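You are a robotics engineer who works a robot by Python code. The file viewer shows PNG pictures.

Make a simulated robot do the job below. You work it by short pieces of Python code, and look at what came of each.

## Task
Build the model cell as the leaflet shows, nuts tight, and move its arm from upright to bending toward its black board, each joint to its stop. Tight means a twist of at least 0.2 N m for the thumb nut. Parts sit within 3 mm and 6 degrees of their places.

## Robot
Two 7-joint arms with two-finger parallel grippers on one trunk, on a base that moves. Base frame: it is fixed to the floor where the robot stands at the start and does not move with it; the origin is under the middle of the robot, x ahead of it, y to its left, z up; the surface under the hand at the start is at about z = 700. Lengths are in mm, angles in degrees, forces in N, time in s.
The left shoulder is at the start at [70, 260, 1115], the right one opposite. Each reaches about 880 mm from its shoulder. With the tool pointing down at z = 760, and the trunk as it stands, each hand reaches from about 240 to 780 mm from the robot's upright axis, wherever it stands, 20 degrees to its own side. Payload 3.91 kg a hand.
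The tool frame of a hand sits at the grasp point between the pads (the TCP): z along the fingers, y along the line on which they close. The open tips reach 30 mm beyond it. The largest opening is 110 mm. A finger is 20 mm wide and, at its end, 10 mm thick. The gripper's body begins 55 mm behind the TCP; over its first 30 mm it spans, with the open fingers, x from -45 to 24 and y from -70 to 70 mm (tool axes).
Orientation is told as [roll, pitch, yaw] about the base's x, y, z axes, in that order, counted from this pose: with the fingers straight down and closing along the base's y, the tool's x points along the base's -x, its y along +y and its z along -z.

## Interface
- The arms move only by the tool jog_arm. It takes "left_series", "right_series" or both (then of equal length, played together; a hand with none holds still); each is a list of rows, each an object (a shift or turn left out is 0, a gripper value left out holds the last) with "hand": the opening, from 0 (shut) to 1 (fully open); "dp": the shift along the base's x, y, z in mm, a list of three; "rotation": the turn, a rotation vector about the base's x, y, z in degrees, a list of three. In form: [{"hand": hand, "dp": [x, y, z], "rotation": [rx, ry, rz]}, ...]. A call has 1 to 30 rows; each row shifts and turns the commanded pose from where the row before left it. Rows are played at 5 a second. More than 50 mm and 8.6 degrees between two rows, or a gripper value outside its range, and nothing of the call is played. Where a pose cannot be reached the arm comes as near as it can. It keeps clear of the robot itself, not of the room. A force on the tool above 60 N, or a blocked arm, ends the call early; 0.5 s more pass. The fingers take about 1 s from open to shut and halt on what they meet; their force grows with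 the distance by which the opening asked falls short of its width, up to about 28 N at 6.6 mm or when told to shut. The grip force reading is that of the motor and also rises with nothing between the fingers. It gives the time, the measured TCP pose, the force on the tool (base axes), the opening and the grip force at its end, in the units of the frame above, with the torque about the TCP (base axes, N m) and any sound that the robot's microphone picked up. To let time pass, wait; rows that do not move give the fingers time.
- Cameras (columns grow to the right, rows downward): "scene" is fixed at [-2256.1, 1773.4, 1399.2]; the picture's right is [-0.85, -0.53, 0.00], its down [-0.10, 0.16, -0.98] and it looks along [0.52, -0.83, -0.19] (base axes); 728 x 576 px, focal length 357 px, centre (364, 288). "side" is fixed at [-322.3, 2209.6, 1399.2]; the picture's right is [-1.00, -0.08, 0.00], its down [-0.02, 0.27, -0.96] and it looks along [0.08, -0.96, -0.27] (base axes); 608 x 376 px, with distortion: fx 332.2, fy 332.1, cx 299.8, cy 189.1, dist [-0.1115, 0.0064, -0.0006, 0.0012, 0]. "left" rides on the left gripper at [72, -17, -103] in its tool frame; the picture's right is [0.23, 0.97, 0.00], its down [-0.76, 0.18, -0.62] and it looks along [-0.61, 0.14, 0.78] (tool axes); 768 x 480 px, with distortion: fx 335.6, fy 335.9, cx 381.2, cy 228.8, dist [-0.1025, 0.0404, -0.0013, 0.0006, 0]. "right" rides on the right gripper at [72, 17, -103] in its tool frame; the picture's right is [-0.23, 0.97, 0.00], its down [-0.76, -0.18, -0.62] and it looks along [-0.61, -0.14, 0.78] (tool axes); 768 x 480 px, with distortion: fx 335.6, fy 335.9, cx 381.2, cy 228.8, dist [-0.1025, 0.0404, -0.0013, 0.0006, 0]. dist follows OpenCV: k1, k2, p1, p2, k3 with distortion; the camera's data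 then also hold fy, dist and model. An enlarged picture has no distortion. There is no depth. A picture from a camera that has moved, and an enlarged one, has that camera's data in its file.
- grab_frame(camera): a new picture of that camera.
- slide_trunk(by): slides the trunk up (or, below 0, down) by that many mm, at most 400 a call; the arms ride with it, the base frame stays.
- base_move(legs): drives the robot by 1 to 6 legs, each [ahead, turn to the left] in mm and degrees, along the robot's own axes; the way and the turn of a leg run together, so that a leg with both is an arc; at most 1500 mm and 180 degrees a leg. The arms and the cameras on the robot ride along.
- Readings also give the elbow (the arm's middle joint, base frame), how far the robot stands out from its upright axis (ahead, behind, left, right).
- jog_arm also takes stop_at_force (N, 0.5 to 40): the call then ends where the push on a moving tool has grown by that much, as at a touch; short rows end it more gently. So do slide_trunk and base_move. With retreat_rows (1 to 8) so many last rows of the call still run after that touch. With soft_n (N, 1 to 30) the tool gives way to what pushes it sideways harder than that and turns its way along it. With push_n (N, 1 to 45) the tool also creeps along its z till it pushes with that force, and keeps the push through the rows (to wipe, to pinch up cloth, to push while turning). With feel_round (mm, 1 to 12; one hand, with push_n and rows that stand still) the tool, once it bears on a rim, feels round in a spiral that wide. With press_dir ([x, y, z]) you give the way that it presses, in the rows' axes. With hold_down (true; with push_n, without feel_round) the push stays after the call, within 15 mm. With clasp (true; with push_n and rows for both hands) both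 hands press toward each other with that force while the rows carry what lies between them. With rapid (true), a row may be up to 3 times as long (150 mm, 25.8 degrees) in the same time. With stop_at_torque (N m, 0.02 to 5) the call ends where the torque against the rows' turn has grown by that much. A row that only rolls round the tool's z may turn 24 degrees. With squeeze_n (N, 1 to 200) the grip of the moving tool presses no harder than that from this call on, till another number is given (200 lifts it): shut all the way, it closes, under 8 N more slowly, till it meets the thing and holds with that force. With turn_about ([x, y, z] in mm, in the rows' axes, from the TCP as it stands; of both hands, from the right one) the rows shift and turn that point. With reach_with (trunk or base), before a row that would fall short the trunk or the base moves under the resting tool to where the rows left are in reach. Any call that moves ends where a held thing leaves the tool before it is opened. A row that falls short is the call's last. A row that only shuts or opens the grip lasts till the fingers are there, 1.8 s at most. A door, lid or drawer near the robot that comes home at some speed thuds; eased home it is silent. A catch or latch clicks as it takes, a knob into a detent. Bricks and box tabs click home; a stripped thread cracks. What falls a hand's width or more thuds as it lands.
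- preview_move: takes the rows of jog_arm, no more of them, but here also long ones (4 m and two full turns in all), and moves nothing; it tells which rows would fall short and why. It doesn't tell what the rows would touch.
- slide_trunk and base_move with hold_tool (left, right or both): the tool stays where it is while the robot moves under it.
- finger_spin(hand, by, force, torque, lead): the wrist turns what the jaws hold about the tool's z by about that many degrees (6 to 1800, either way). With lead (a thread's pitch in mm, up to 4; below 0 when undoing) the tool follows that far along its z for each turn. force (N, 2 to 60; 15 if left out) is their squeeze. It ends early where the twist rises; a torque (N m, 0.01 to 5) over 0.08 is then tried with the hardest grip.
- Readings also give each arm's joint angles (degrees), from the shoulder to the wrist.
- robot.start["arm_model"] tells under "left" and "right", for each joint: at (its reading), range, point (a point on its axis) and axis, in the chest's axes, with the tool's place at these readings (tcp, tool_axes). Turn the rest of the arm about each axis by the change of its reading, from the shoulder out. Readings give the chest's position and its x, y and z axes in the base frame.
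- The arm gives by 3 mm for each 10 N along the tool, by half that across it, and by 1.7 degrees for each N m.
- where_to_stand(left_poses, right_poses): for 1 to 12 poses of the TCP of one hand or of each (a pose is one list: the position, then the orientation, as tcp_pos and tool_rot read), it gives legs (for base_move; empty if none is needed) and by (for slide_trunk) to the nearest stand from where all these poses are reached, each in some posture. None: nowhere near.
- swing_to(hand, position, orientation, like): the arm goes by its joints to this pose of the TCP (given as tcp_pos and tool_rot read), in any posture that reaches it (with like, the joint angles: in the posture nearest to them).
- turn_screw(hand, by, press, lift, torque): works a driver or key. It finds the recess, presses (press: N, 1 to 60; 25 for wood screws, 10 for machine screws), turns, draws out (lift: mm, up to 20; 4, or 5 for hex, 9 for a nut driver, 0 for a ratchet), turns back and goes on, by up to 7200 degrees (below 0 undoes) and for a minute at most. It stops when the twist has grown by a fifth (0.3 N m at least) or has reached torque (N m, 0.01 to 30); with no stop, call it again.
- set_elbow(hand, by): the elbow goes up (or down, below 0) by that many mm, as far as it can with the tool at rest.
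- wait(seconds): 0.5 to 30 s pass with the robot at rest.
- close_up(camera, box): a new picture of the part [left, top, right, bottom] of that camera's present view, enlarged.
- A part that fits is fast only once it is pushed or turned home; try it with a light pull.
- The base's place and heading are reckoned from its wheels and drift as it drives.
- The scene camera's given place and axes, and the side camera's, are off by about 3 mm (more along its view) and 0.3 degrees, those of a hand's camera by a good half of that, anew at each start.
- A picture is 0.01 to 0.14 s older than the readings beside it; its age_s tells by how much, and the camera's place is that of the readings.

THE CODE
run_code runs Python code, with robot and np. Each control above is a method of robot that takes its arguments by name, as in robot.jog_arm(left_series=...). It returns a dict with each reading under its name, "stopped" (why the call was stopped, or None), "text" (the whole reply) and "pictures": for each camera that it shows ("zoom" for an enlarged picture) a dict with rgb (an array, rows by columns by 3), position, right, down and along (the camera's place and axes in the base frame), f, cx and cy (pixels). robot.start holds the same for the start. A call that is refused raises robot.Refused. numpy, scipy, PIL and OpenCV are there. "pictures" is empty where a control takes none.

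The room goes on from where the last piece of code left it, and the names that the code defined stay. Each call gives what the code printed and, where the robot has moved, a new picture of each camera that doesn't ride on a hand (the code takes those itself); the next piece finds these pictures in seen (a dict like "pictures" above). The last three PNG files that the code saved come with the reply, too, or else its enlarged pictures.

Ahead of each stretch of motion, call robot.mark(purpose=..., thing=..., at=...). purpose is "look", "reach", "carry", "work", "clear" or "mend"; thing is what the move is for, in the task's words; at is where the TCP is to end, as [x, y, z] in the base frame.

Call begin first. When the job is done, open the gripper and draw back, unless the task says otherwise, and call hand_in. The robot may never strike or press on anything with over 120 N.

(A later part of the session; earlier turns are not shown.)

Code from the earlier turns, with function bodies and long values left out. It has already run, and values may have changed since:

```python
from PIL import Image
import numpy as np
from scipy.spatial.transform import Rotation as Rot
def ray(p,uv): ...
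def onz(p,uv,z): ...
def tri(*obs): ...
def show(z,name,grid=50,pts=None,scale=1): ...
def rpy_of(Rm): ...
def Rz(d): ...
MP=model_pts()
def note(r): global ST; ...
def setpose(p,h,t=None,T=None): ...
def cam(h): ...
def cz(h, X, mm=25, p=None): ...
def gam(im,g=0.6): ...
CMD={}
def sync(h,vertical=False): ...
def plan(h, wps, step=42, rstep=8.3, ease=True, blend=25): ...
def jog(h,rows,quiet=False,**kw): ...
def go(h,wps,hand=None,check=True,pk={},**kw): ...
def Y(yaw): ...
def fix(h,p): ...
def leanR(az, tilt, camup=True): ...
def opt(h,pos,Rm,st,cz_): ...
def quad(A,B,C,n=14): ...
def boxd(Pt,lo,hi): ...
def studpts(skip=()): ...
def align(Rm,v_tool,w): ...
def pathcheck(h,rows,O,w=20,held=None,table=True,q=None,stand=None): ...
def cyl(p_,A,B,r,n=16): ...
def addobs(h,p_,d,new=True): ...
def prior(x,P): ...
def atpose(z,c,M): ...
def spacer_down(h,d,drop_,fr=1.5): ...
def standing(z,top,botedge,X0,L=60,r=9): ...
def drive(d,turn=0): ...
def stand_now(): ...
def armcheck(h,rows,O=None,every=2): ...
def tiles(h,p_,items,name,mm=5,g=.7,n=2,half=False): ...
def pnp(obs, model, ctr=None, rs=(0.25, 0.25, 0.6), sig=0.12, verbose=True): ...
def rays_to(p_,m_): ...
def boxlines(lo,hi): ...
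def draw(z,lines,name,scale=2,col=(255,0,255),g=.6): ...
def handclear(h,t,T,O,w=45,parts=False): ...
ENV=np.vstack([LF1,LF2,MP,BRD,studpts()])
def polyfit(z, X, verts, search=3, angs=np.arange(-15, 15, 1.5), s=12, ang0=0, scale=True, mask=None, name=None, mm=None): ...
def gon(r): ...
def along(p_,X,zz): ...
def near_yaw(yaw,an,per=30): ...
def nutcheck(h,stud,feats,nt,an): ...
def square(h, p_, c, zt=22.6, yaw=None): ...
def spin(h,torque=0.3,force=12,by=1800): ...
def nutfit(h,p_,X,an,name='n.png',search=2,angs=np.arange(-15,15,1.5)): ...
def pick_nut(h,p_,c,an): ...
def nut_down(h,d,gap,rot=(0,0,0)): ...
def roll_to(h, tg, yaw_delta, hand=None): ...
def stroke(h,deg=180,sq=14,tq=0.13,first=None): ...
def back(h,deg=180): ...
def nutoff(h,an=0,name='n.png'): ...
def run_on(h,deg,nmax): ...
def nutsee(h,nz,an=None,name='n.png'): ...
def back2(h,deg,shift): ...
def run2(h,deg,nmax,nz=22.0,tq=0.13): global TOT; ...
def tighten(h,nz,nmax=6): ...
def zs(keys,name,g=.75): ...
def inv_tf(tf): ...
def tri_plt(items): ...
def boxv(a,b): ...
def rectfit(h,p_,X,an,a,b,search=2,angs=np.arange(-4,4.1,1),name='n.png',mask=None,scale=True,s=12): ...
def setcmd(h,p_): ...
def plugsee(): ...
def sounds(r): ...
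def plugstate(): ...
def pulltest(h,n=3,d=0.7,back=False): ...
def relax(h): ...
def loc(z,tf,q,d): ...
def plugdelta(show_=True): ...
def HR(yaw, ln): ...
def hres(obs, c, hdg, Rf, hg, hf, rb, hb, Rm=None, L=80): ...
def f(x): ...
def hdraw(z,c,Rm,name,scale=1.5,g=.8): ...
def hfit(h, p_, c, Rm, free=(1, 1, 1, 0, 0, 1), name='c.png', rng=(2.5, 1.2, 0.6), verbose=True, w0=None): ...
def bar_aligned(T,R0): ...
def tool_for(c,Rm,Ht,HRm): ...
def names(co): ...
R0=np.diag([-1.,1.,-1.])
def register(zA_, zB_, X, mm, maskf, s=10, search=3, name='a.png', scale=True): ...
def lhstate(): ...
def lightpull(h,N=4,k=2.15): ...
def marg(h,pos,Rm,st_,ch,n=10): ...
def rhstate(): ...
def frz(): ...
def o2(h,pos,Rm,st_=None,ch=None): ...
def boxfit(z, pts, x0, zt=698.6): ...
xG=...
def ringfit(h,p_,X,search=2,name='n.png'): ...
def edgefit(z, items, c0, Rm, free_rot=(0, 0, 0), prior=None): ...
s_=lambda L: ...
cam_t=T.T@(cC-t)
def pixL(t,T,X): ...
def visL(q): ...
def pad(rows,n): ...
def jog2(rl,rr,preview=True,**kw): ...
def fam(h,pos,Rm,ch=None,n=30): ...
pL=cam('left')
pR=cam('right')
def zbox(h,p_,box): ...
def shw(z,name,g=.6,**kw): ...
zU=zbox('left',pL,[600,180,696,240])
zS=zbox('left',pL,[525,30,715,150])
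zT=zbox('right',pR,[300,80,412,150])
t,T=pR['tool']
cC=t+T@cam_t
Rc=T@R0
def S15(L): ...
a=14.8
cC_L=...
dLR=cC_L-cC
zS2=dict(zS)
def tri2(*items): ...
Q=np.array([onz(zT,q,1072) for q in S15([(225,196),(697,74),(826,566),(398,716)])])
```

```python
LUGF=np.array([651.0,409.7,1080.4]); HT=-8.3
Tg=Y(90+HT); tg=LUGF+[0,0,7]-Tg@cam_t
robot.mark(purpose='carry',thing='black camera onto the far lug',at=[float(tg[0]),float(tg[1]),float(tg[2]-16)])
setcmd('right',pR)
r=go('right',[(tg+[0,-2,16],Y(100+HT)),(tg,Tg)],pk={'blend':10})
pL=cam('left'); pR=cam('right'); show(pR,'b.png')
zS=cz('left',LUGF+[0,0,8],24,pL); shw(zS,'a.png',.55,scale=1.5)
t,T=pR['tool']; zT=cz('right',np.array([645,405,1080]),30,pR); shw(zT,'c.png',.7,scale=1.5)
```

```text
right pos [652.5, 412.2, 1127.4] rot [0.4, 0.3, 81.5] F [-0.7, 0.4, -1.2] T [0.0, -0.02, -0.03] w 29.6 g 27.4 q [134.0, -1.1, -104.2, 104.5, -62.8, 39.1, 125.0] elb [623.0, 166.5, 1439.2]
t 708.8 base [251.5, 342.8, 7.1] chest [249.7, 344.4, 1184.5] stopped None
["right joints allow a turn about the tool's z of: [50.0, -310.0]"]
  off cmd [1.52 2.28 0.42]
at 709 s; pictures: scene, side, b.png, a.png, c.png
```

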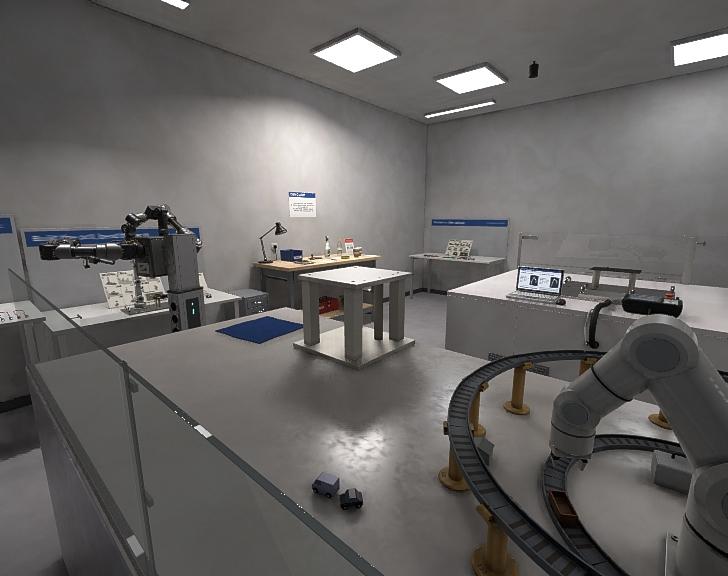

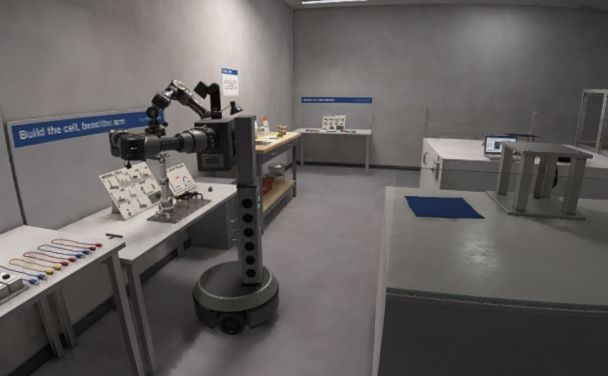

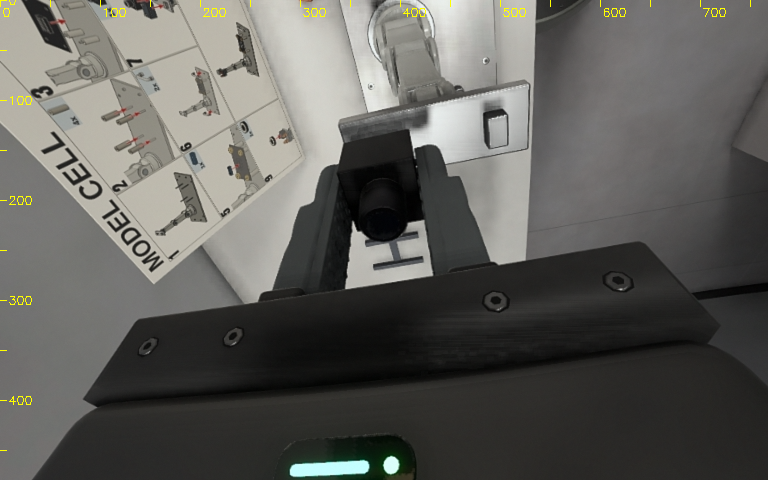

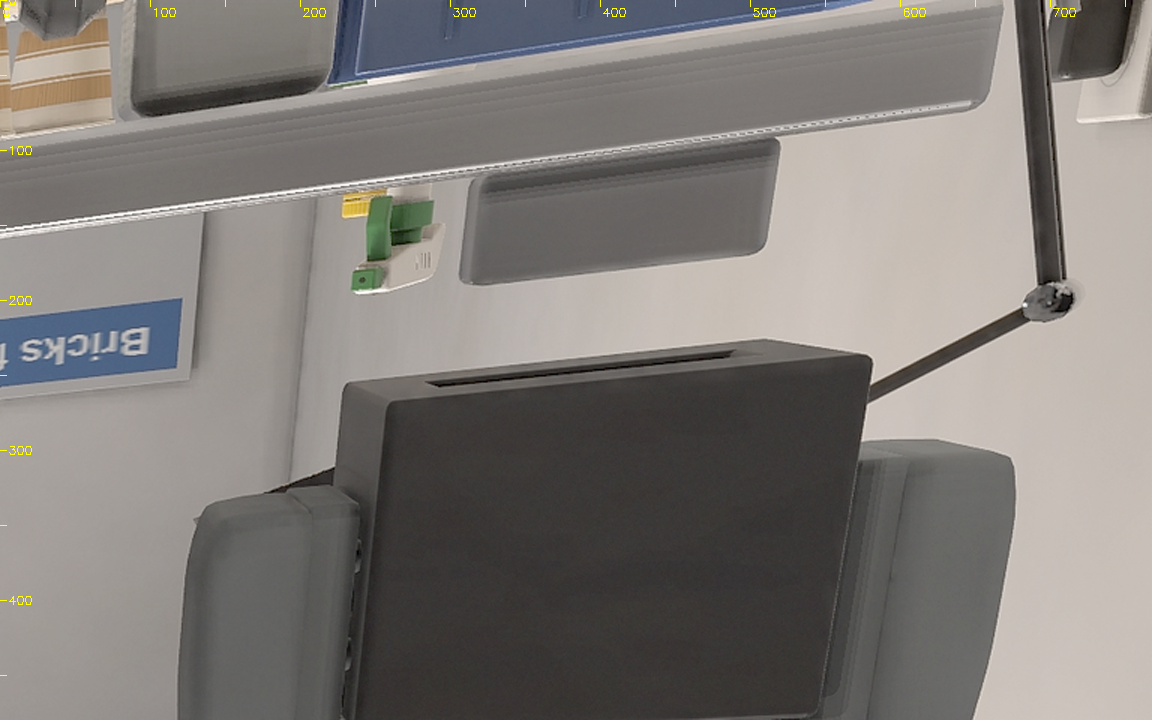

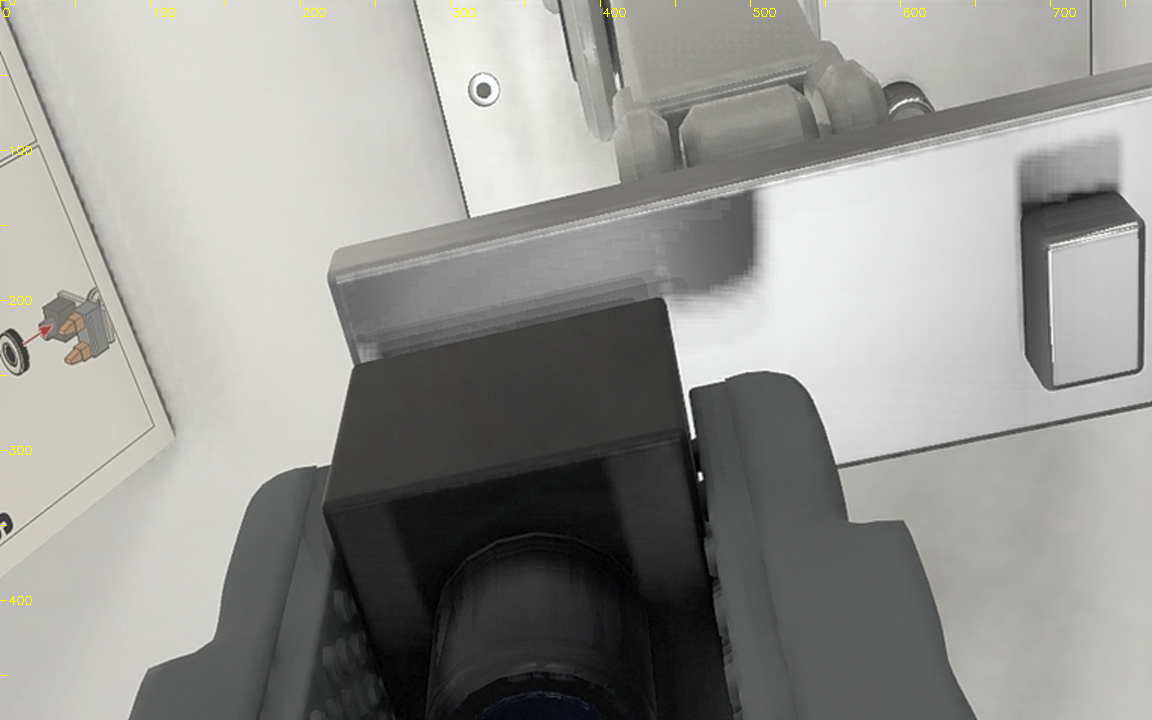

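```python
def onplane(z,q,P0,n):
    o,d=ray(z,q); return o+d*((P0-o)@n)/(d@n)
ux=Rz(HT)[:,0]; uy=Rz(HT)[:,1]
t,T=pR['tool']; cC=t+T@cam_t; Rc=T@R0; print('part (right frame)',cC,rpy_of(T))
# part axes now: x to the left(+y), y toward the robot(-x)
cL,_=edgefit(zS,[((-a,0,0.1),(0,1,0),S15([(370,380),(740,342)])),((a,0,0.2),(0,1,0),S15([(420,398),(840,354)])),((a,-a,0),(0,0,1),S15([(870,385),(822,690)])),((-a,a,0),(0,0,1),S15([(341,410),(336,470)])),((a,a,0),(0,0,1),S15([(383,440),(361,690)]))],cC,Rc,prior=[.02,.3,.02])
E=[onplane(zS,q,LUGF+dLR,uy) for q in S15([(461,255),(771,205)])]; top=onplane(zS,S15([(620,268)])[0],LUGF+dLR+3*uy,uy)
SL=[onplane(zS,q,cL,uy) for q in S15([(425,383),(735,353)])]
print('left frame: part',cL,'slot mid',np.mean(SL,0),'lug mid',np.mean(E,0),'lug top',top[2]); dx=(np.mean(E,0)-cL)@ux; gap=cL[2]-top[2]; print('dx',dx,'by slot',(np.mean(E,0)-np.mean(SL,0))@ux,'gap',gap)
zl=cC[2]-gap; Q=np.array([onz(zT,q,zl) for q in S15([(1048,245),(1140,222),(1139,368),(1053,385)])]); LUGN=Q.mean(0); print('near lug',LUGN,np.linalg.norm(Q[0]-Q[1]),np.linalg.norm(Q[1]-Q[2]),'dy',(LUGN-cC)@uy,'dist',(LUGN-cC)@ux)
Q1=np.array([onz(zT,q,zl-9) for q in S15([(337,282),(1150,90)])]); Q2=np.array([onz(zT,q,zl-9) for q in S15([(840,463),(1150,402)])]); print((Q1-cC)@uy,(Q2-cC)@uy,np.degrees(np.arctan2(*(Q1[0]-Q1[1])[1::-1])),(Q1[0]-cC)@ux)
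```

```text
part (right frame) [ 650.74  410.68 1086.76] [ 0.25  0.39 81.63]
res [-0.01  0.04  0.05 -0.08  0.06  0.03  0.    0.06 -0.18  0.04] turn [0. 0. 0.]
left frame: part [ 651.01  410.77 1089.32] slot mid [ 650.48  410.85 1089.38] lug mid [ 651.69  409.04 1078.64] lug top 1081.5886793814414
dx 0.9235466078862171 by slot 1.4561853025861586 gap 7.7288473724893265
near lug [ 595.87  417.85 1079.03] 8.4749249509194 14.889327376966348 dy -0.8287490720423234 dist -55.32663957706472
[-16.76 -17.13] [15.21 15.5 ] -8.035187521139692 17.49038844306402
at 709 s; pictures: none, as the robot has not moved
```

```python
d=0.7*ux-0.8*uy; z0=ST['right_tcp_pos'][2]
rv=np.degrees(Rot.from_matrix(Y(90+HT+.1)@T.T).as_rotvec()); d=d-np.cross(np.radians(rv),cC-t)
r=jog('right',[{'dp':[d[0],d[1],-2],'rotation':[float(v) for v in rv]},{'dp':[0,0,-3.5]}]+[{'dp':[0,0,-1.5]}]*10,stop_at_force=2.5); print('went',z0-r['right_tcp_pos'][2],sounds(r))
pL=cam('left'); zS=cz('left',np.array([635,412,1082.]),36,pL); shw(zS,'a.png',.55,scale=1.5)
```

```text
right pos [652.4, 411.8, 1117.8] rot [0.0, 0.0, 81.6] F [-0.7, 0.0, -0.1] T [0.0, -0.01, 0.0] w 29.6 g 27.1 q [133.0, -1.0, -104.3, 105.6, -62.5, 37.2, 125.7] elb [627.4, 167.8, 1437.3]
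t 710.7 base [251.5, 342.8, 7.1] chest [249.8, 344.3, 1184.5] stopped stopped in row 7 (right hand): the force on the tool changed by as much as was asked; the commanded pose now lies on the row's line, as far along as the tool got
["right joints allow a turn about the tool's z of: [50.0, -310.0]", "stopped in row 7 (right hand): the force on the tool changed by as much as was asked; the commanded pose now lies on the row's line, as far along as the tool got"]
  off cmd [ 1.06  3.01 11.32]
went 9.600000000000136 []
at 711 s; pictures: scene, side, a.png
```

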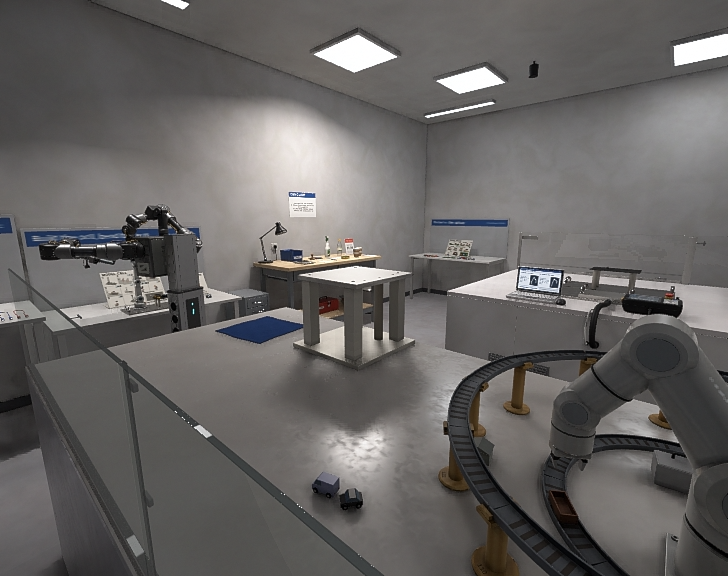

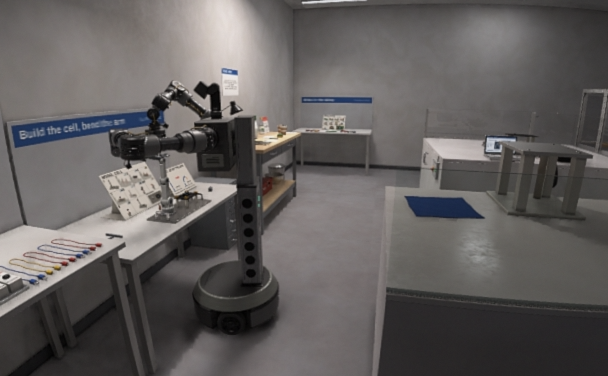

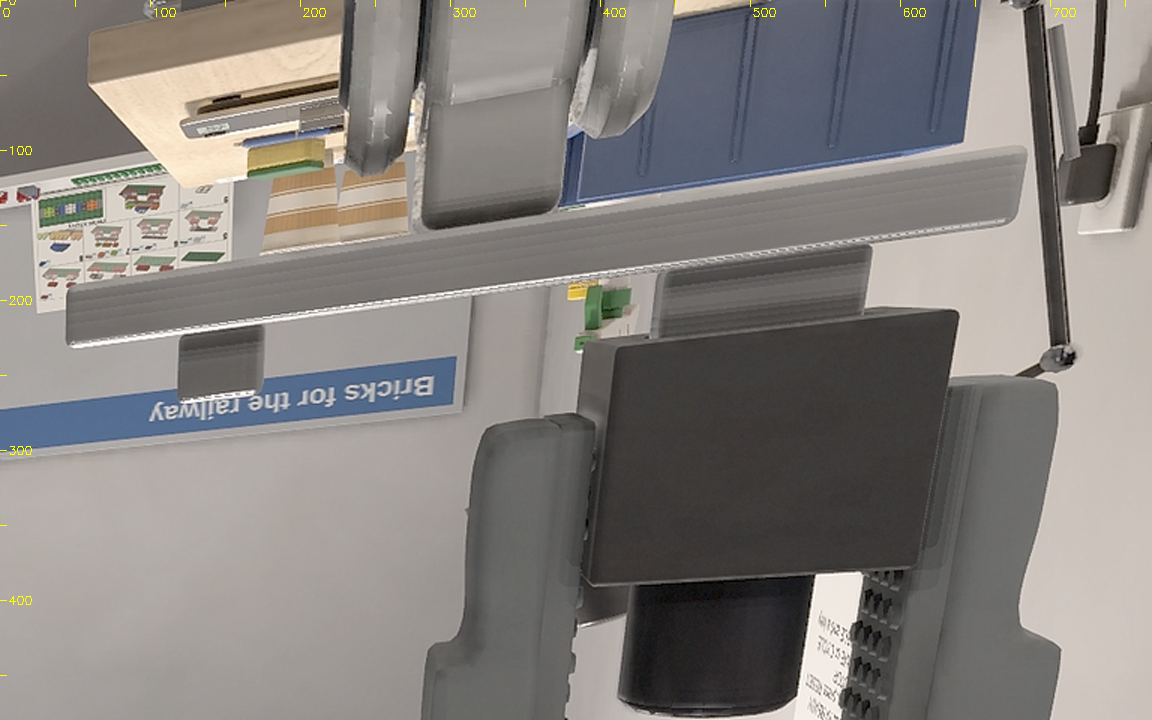

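```python
robot.mark(purpose='work',thing='black camera: press home',at=[652.4,411.8,1110])
z0=ST['right_tcp_pos'][2]
r=jog('right',[{}]*10,push_n=8); print('went',z0-r['right_tcp_pos'][2],sounds(r))
pL=cam('left'); zS=cz('left',np.array([635,412,1082.]),36,pL); shw(zS,'a.png',.55,scale=1.5)
```

```text
right pos [652.8, 410.1, 1111.5] rot [0.0, 0.0, 81.6] F [0.8, -1.8, 7.8] T [-0.04, 0.05, -0.01] w 29.6 g 27.0 q [132.1, -1.1, -104.4, 106.1, -62.4, 36.0, 126.2] elb [631.1, 171.1, 1431.4]
t 712.9 base [251.5, 342.8, 7.1] chest [249.4, 344.0, 1184.6] stopped None
["right joints allow a turn about the tool's z of: [50.0, -310.0]", 'heard: snap']
  off cmd [ 0.4 -1.7 -6.3]
went 6.2999999999999545 ['heard: snap']
at 713 s; pictures: scene, side, a.png
```

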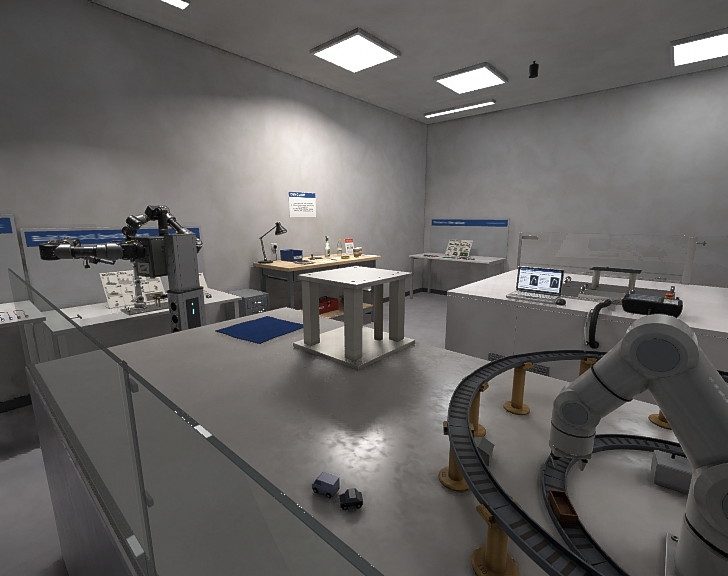

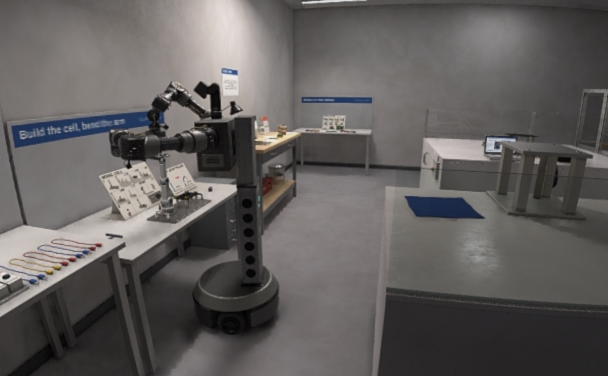

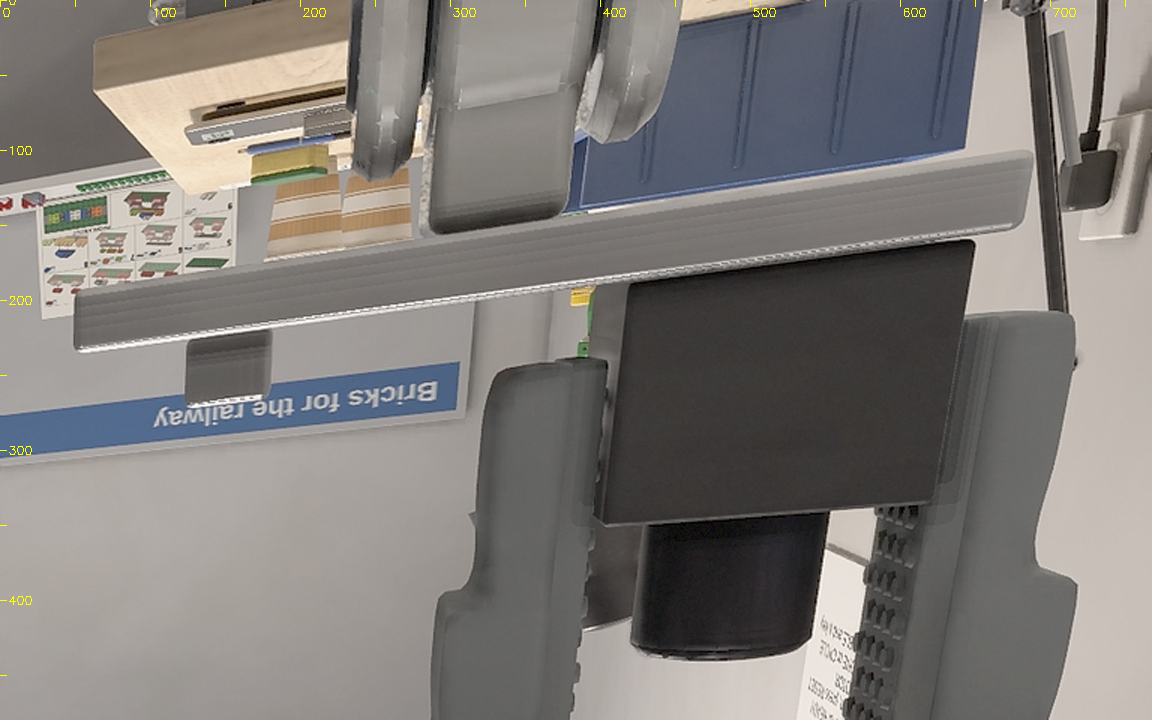

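```python
robot.mark(purpose='work',thing='black camera: light pull',at=[652.8,410.1,1112])
r=lightpull('right',3.5)
assert r['right_mean force'][2]<-1.5
robot.mark(purpose='clear',thing='black camera',at=[650,400,1165])
r=jog('right',[{'hand':44/110,'dp':[0,0,-1.2]},{}],quiet=True); sync('right',True); t=CMD['right'][0]
robot.mark(purpose='reach',thing='gripper body',at=[544.4,-122.3,790])
rowsR=plan('right',[(t+[0,0,62],None),((630,285,1150),Y(85)),((620,250,1000),Y(89)),((615,90,890),Y(94)),((555,-100,820),Y(100)),((xG[0],xG[1],790),Y(xG[2]))],step=46,blend=30)
MP2=np.r_[MP,[[651+dx_,410+dy_,z_] for dx_ in (-15,15) for dy_ in (-15,15) for z_ in (1085,1099)],[[651+dx_,410+dy_,1117] for dx_,dy_ in ((9,0),(-9,0),(0,9),(0,-9))]]
print(len(rowsR)); pathcheck('right',rowsR,np.r_[MP2,ENV],w=44); tx=robot.preview_move(right_series=rowsR)['text']; print(tx[:400])
if 'every row is in reach' in tx:
    r=jog('right',rowsR); pR=cam('right'); show(pR,'b.png')
    zg_=cz('right',np.array([xG[0],xG[1],716]),30,pR); shw(zg_,'c.png',.7,scale=1.5)
pL=cam('left'); zS=cz('left',np.array([635,412,1090.]),40,pL); shw(zS,'a.png',.55,scale=1.5)
```

```text
pull [-1.46, -0.73, -5.41] rose 0.0 []
18
clearance along path [6, 25, 50, 80, 97, 85, 81, 101, 136, 123, 107, 110, 125, 151, 156, 155, 152, 148]
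right hand would fall short: row 10, 11, 12, 13, 14, 15, 16 (row 10: joint 3, 4 at its end (1 is at the shoulder); short by 11.0 mm and 1.0 degrees; another posture of the arm reaches the last pose; with reach_with the robot looks for a place from which the rows are in reach)
at 715 s; pictures: scene, side, a.png
```

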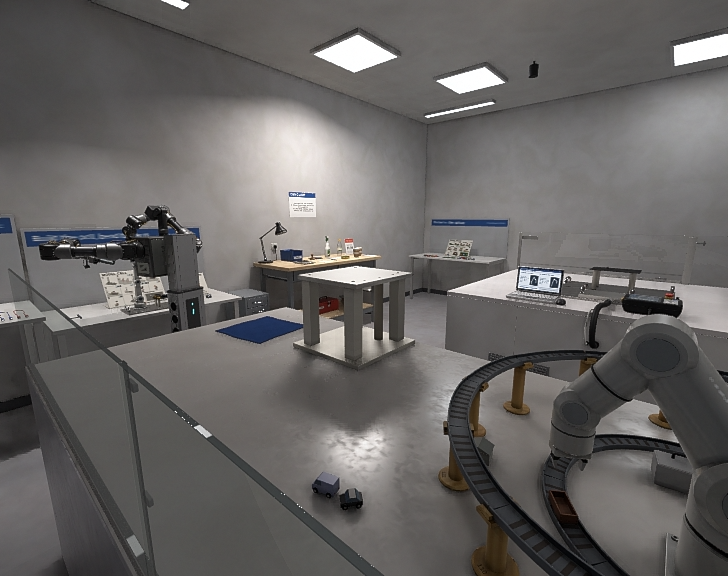

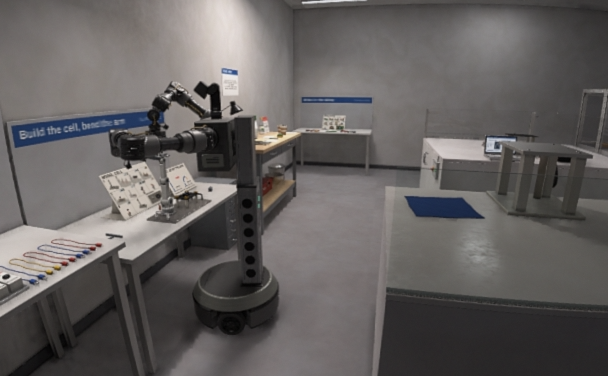

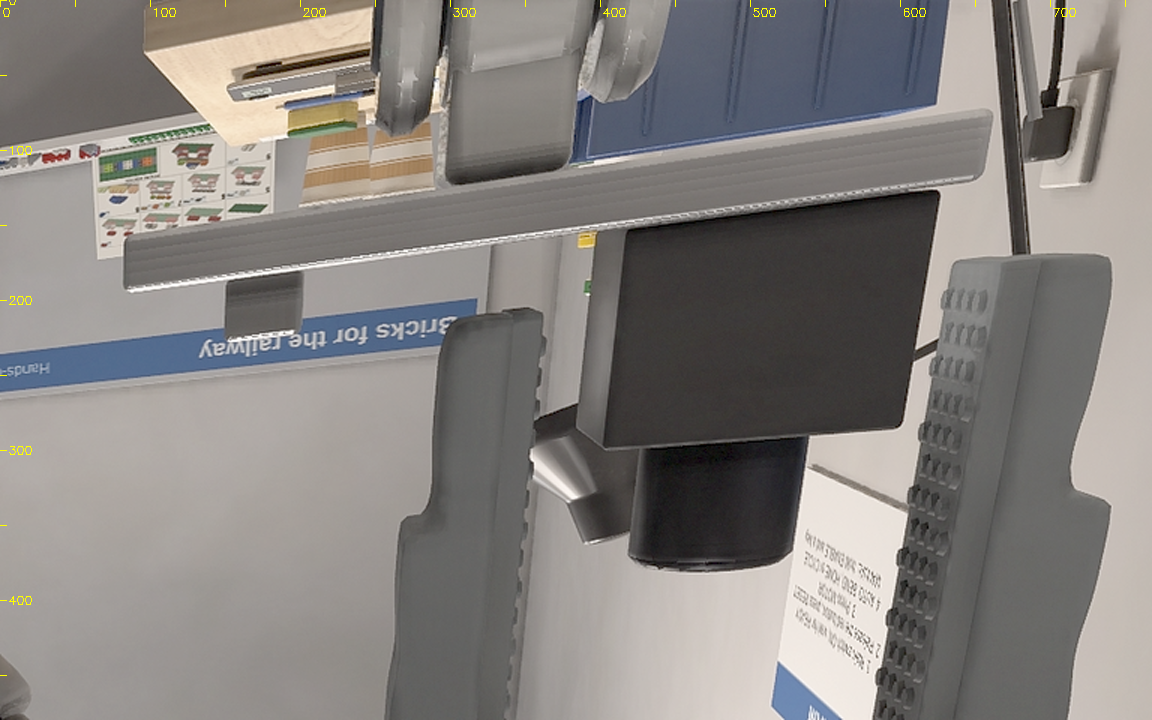

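```python
rowsR=plan('right',[(t+[0,0,54],None),((640,290,1145),Y(85)),((655,230,1010),Y(89)),((662,80,900),Y(94)),((590,-100,825),Y(100)),((xG[0],xG[1],790),Y(xG[2]))],step=46,blend=28)
print(len(rowsR)); pathcheck('right',rowsR,np.r_[MP2,ENV],w=44); tx=robot.preview_move(right_series=rowsR)['text']; print(tx[:400])
if 'every row is in reach' in tx:
    r=jog('right',rowsR); pR=cam('right'); show(pR,'b.png')
    zg_=cz('right',np.array([xG[0],xG[1],716]),30,pR); shw(zg_,'c.png',.7,scale=1.5)
```

```text
18
clearance along path [5, 22, 49, 81, 94, 91, 101, 130, 151, 131, 125, 121, 122, 123, 124, 127, 140, 148]
every row is in reach
right pos [542.9, -122.1, 790.8] rot [-0.4, -0.1, 101.5] F [0.3, 0.3, 0.2] T [0.01, 0.01, -0.01] w 43.3 g 0.0 q [98.1, 92.6, -133.1, 129.1, -61.3, -21.7, 26.5] elb [405.5, -280.0, 1168.6]
t 720.2 base [251.5, 342.8, 7.1] chest [249.9, 344.0, 1185.2] stopped None
["right joints allow a turn about the tool's z of: [140.0, -200.0]"]
  off cmd [-1.52  0.18  0.8 ]
at 720 s; pictures: scene, side, b.png, c.png
```

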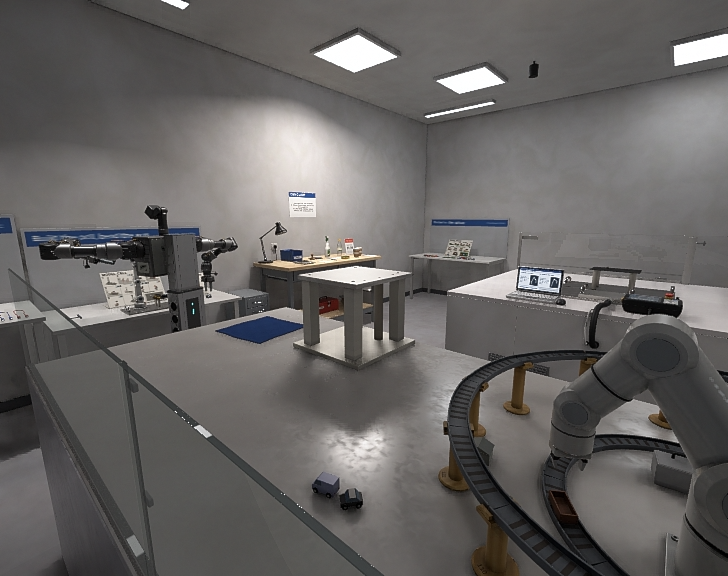

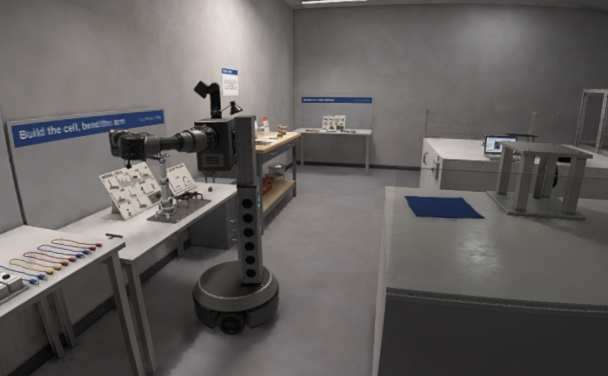

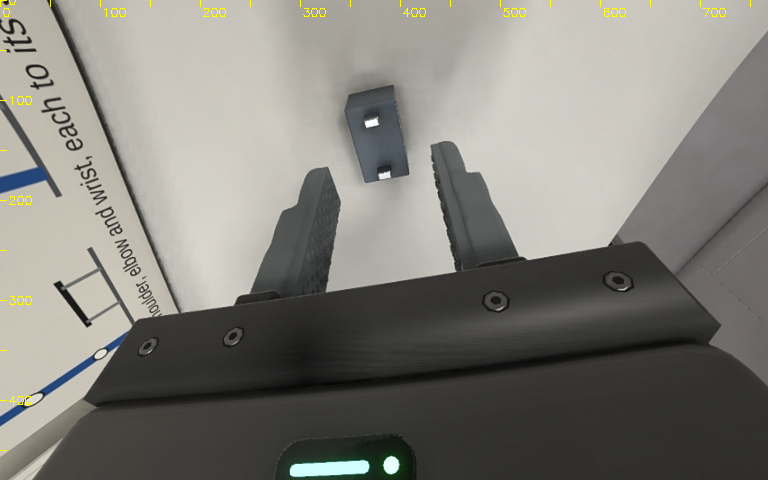

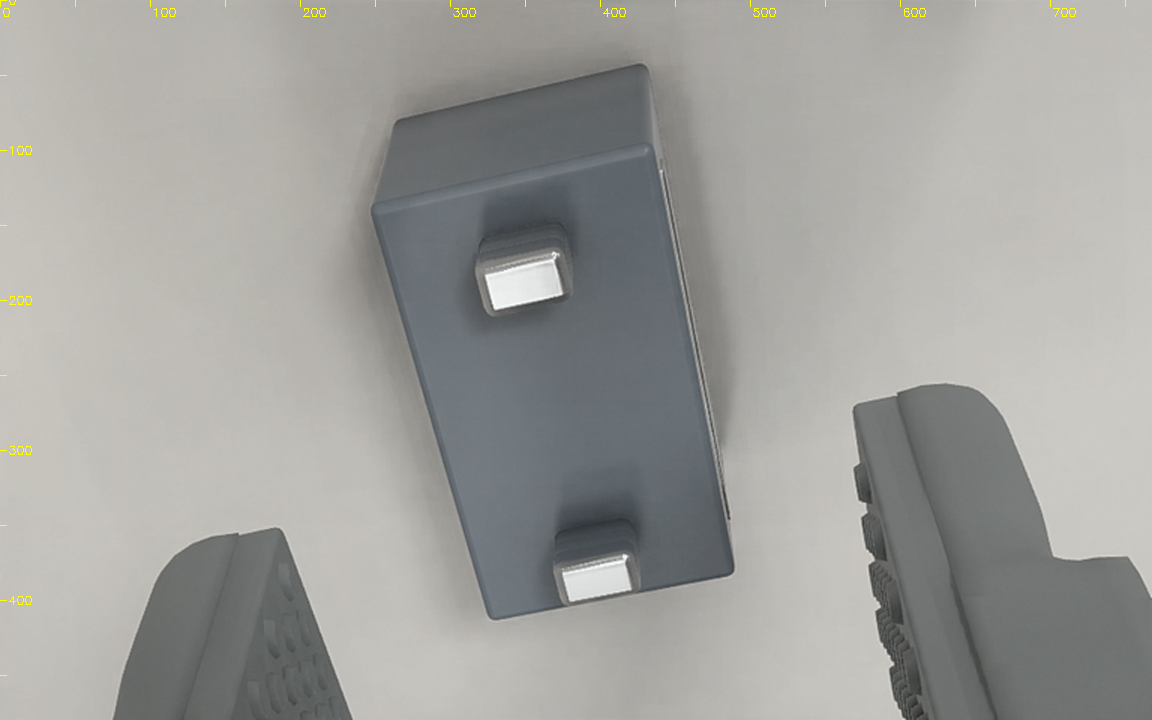

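```python
xG=boxfit(zg_,list(zip([(-1,-1,1),(-1,1,1),(1,1,1),(1,-1,1),(-1,-1,0),(-1,1,0)],S15([(370,209),(653,144),(736,574),(489,621),(395,120),(647,62)]))),[544,-122,101,43,26,26])
for hh in (32,33,34,35):
    A_=np.array([onz(zg_,q,698.6+hh) for q in S15([(484,275),(555,259),(564,292),(493,308)])]); B_=np.array([onz(zg_,q,698.6+hh) for q in S15([(561,575),(627,562),(633,590),(568,602)])])
    print(hh,Rz(xG[2]).T@(A_.mean(0)-[xG[0],xG[1],698.6]),Rz(xG[2]).T@(B_.mean(0)-[xG[0],xG[1],698.6]),np.linalg.norm(A_[0]-A_[1]).round(1),np.linalg.norm(A_[1]-A_[2]).round(1))
robot.mark(purpose='reach',thing='gripper body',at=[float(xG[0]),float(xG[1]),737])
setcmd('right',pR); r=go('right',[((xG[0],xG[1],768),Y(xG[2])),((xG[0],xG[1],737),Y(xG[2]))],pk={'step':22,'blend':6})
p=cam('right'); t,T=p['tool']; c,an=rectfit('right',p,np.array([xG[0],xG[1],698.6+xG[5]]),xG[2],xG[3],xG[4],search=3,name='b.png'); print('gb',c,an,T.T@(c-t),an-rpy_of(T)[2]); pR2=p; cG2=c
```

```text
[ 545.39 -122.68  101.15   43.37   25.73   25.67] res 0.5
32 [-14.4   -0.24  32.  ] [16.12 -0.27 32.  ] 6.4 3.0
33 [-14.76  -0.12  33.  ] [15.56 -0.15 33.  ] 6.4 3.0
34 [-15.13   0.    34.  ] [15.   -0.03 34.  ] 6.3 3.0
35 [-15.49   0.13  35.  ] [14.45  0.1  35.  ] 6.3 3.0
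right pos [547.4, -122.3, 738.8] rot [-0.1, -0.1, 101.2] F [-0.5, 0.8, 0.7] T [-0.01, -0.01, -0.01] w 43.3 g 0.0 q [85.1, 85.5, -133.7, 122.1, -46.3, -23.8, 22.9] elb [449.2, -268.3, 1159.6]
t 721.5 base [251.5, 342.8, 7.1] chest [249.6, 344.0, 1184.8] stopped None
["right joints allow a turn about the tool's z of: [150.0, -190.0]"]
  off cmd [2.01 0.38 1.8 ]
gb [ 546.38 -122.1   724.58] 100.9789949627045 [-1.32  1.14 13.49] -0.21072923528666365
at 721 s; pictures: scene, side, b.png
```

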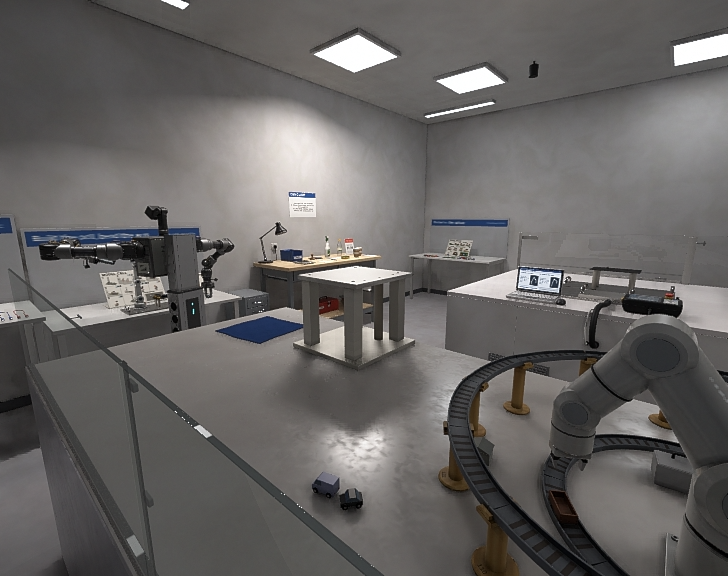

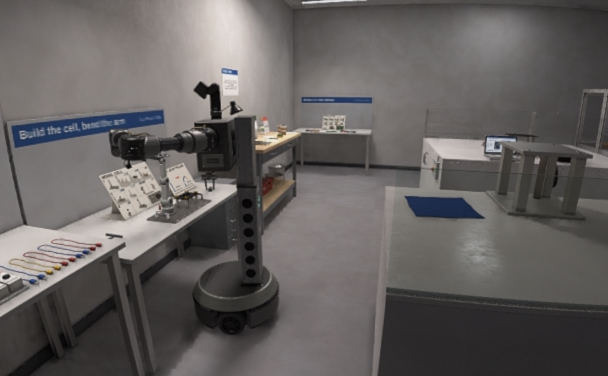

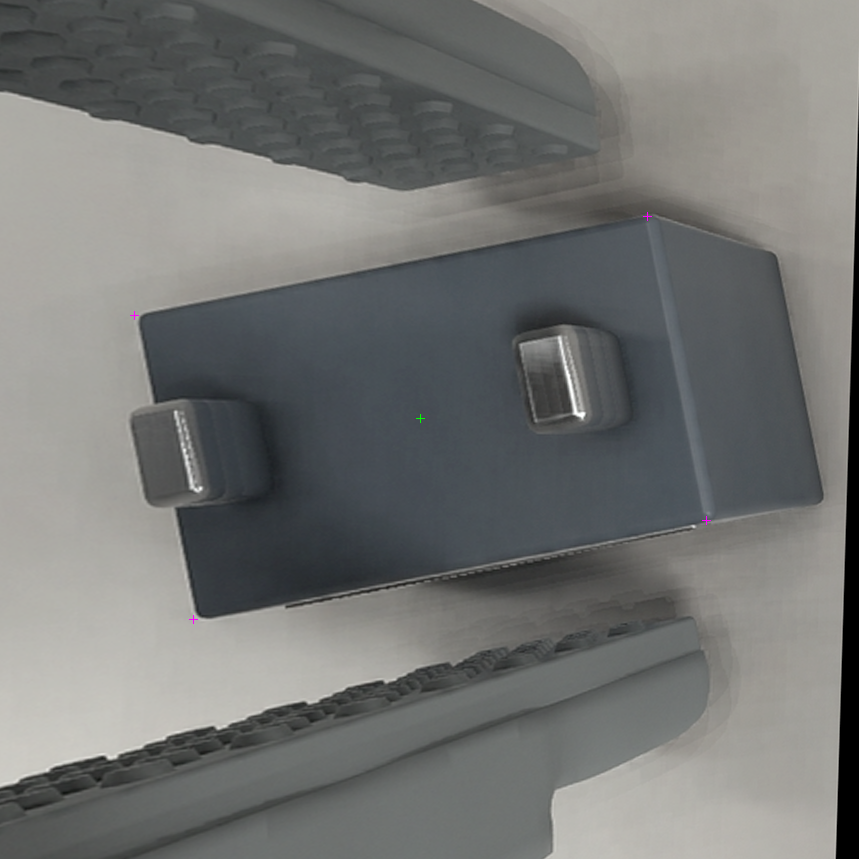

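```python
r=jog('right',[{'hand':0}],squeeze_n=10,quiet=True); print(r['right_grip_width'])
r=jog('right',[{'hand':0}],squeeze_n=200)
p=cam('right'); t,T=p['tool']
def tabfit(h,p_,X,an,name=None,search=1.5):
    z=cz(h,X,7,p_); c,an2,k,im=polyfit(z,X,boxv(3.1,6.4),search=search,s=30,ang0=an,angs=np.arange(-3,3.1,1.5),scale=False,name=name); return c,im
c0=t+T@np.array([-1.1,0,13.5]); an=rpy_of(T)[2]
zg2=cz('right',c0-[0,0,4],30,p); shw(zg2,'c.png',.7,scale=1.5)
ims=[];TB=[]
for s_ in (-15,15):
    c,im=tabfit('right',p,c0+Rz(an)@[s_,0,8.2],an); ims.append(im); TB.append(c); print(T.T@(c-t))
Image.fromarray(np.hstack(ims)).save('b.png'); print(np.linalg.norm(TB[0]-TB[1]),np.degrees(np.arctan2(*(TB[1]-TB[0])[1::-1]))-an); pR2=p
```

```text
25.7
right pos [547.9, -122.1, 739.0] rot [-0.1, -0.1, 101.3] F [-0.1, 0.0, 0.8] T [0.02, 0.02, -0.03] w 25.4 g 28.2 q [85.1, 85.5, -133.6, 122.1, -46.4, -23.7, 22.9] elb [449.2, -268.3, 1159.6]
t 723.7 base [251.5, 342.8, 7.1] chest [249.5, 344.1, 1184.8] stopped None
["right joints allow a turn about the tool's z of: [150.0, -190.0]"]
  off cmd [2.51 0.58 2.  ]
[14.47  0.04  5.29]
[-15.67  -0.07   5.31]
30.141847015801268 -0.20599701463791575
at 724 s; pictures: scene, side, c.png, b.png
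```

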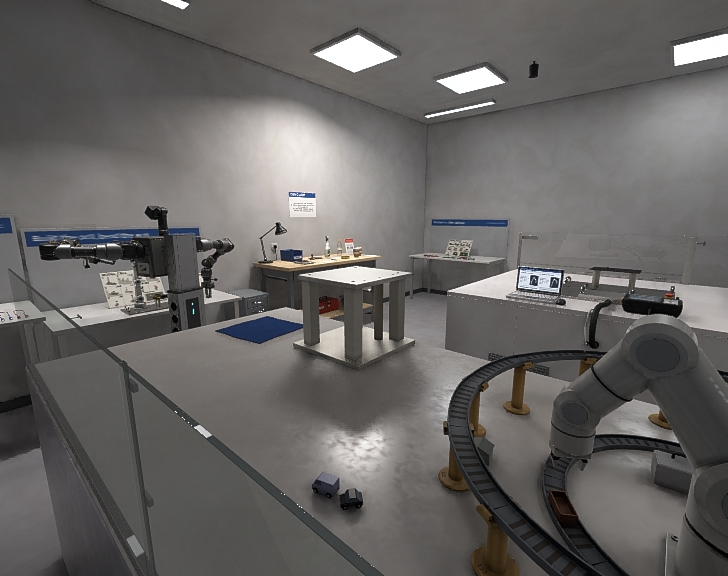

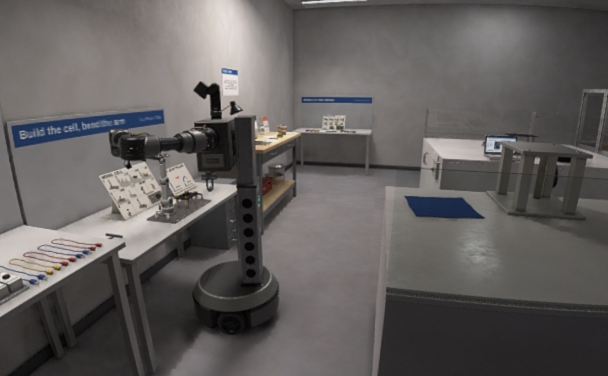

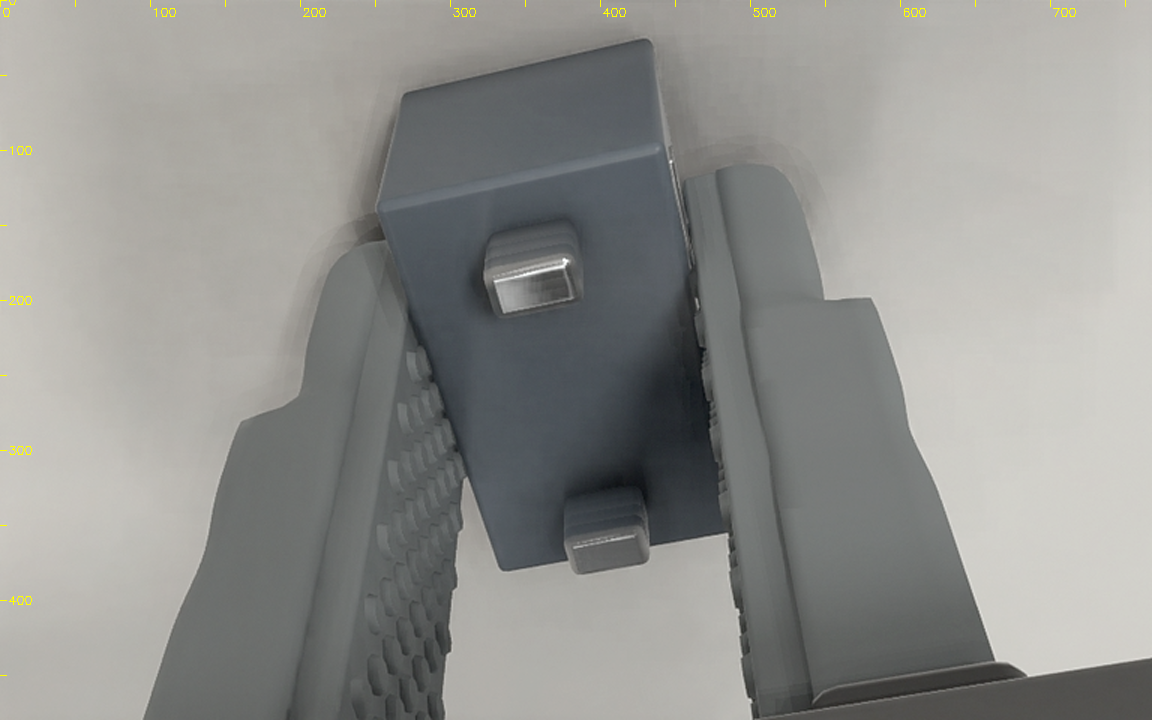

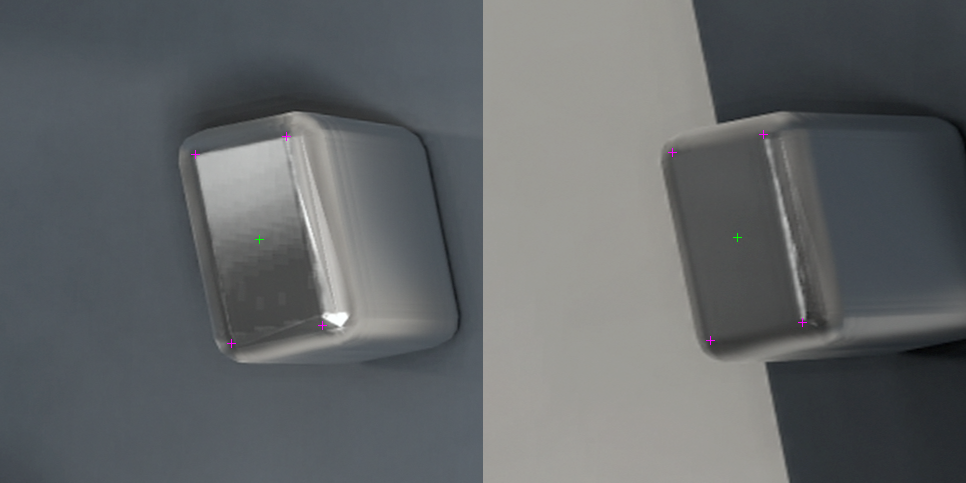

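```python
gb_t=np.array([-0.45,0,39.2]); LUGN=np.array([596.3,417.6,1080.]); Tg=Y(90+HT+.2); tg=LUGN+[0,0,7]-Tg@gb_t
robot.mark(purpose='carry',thing='gripper body onto the near lug',at=[float(tg[0]),float(tg[1]),float(tg[2]-16)])
fix('right',pR2); tr=CMD['right'][0]
rowsR=plan('right',[(tr+[0,0,45],None),((620,-60,830),Y(98)),((640,110,890),Y(94)),((625,260,1000),Y(88)),((592,320,1135),Y(83)),(tg+[-3,-14,24],Tg),(tg,Tg)],step=46,blend=14)
print(len(rowsR)); pathcheck('right',rowsR,np.r_[MP2,ENV],w=26,held=(np.array([-12,0,27.]),np.array([12,0,27.]),14)); tx=robot.preview_move(right_series=rowsR)['text']; print(tx[:400])
if 'every row is in reach' in tx:
    r=jog('right',rowsR); pR=cam('right'); pL=cam('left'); show(pR,'b.png')
    zS=cz('left',LUGN+[10,0,8],26,pL); shw(zS,'a.png',.6,scale=1.5)
    zT=cz('right',np.array([610,412,1082]),34,pR); shw(zT,'c.png',.7,scale=1.5)
```

```text
18
clearance along path [142, 141, 126, 117, 125, 118, 95, 91, 103, 126, 108, 76, 62, 66, 51, 23, 19, 0]
every row is in reach
right pos [597.2, 417.6, 1126.0] rot [-0.1, -0.2, 82.1] F [-0.3, -0.1, -0.1] T [0.0, 0.0, 0.02] w 25.5 g 27.8 q [132.0, -1.9, -95.0, 112.5, -65.4, 35.6, 135.4] elb [623.2, 173.9, 1441.3]
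t 728.0 base [251.5, 342.8, 7.1] chest [249.5, 344.3, 1187.8] stopped None
["right joints allow a turn about the tool's z of: [40.0, -320.0]"]
  off cmd [ 0.96  0.45 -0.2 ]
at 728 s; pictures: scene, side, b.png, a.png, c.png
```

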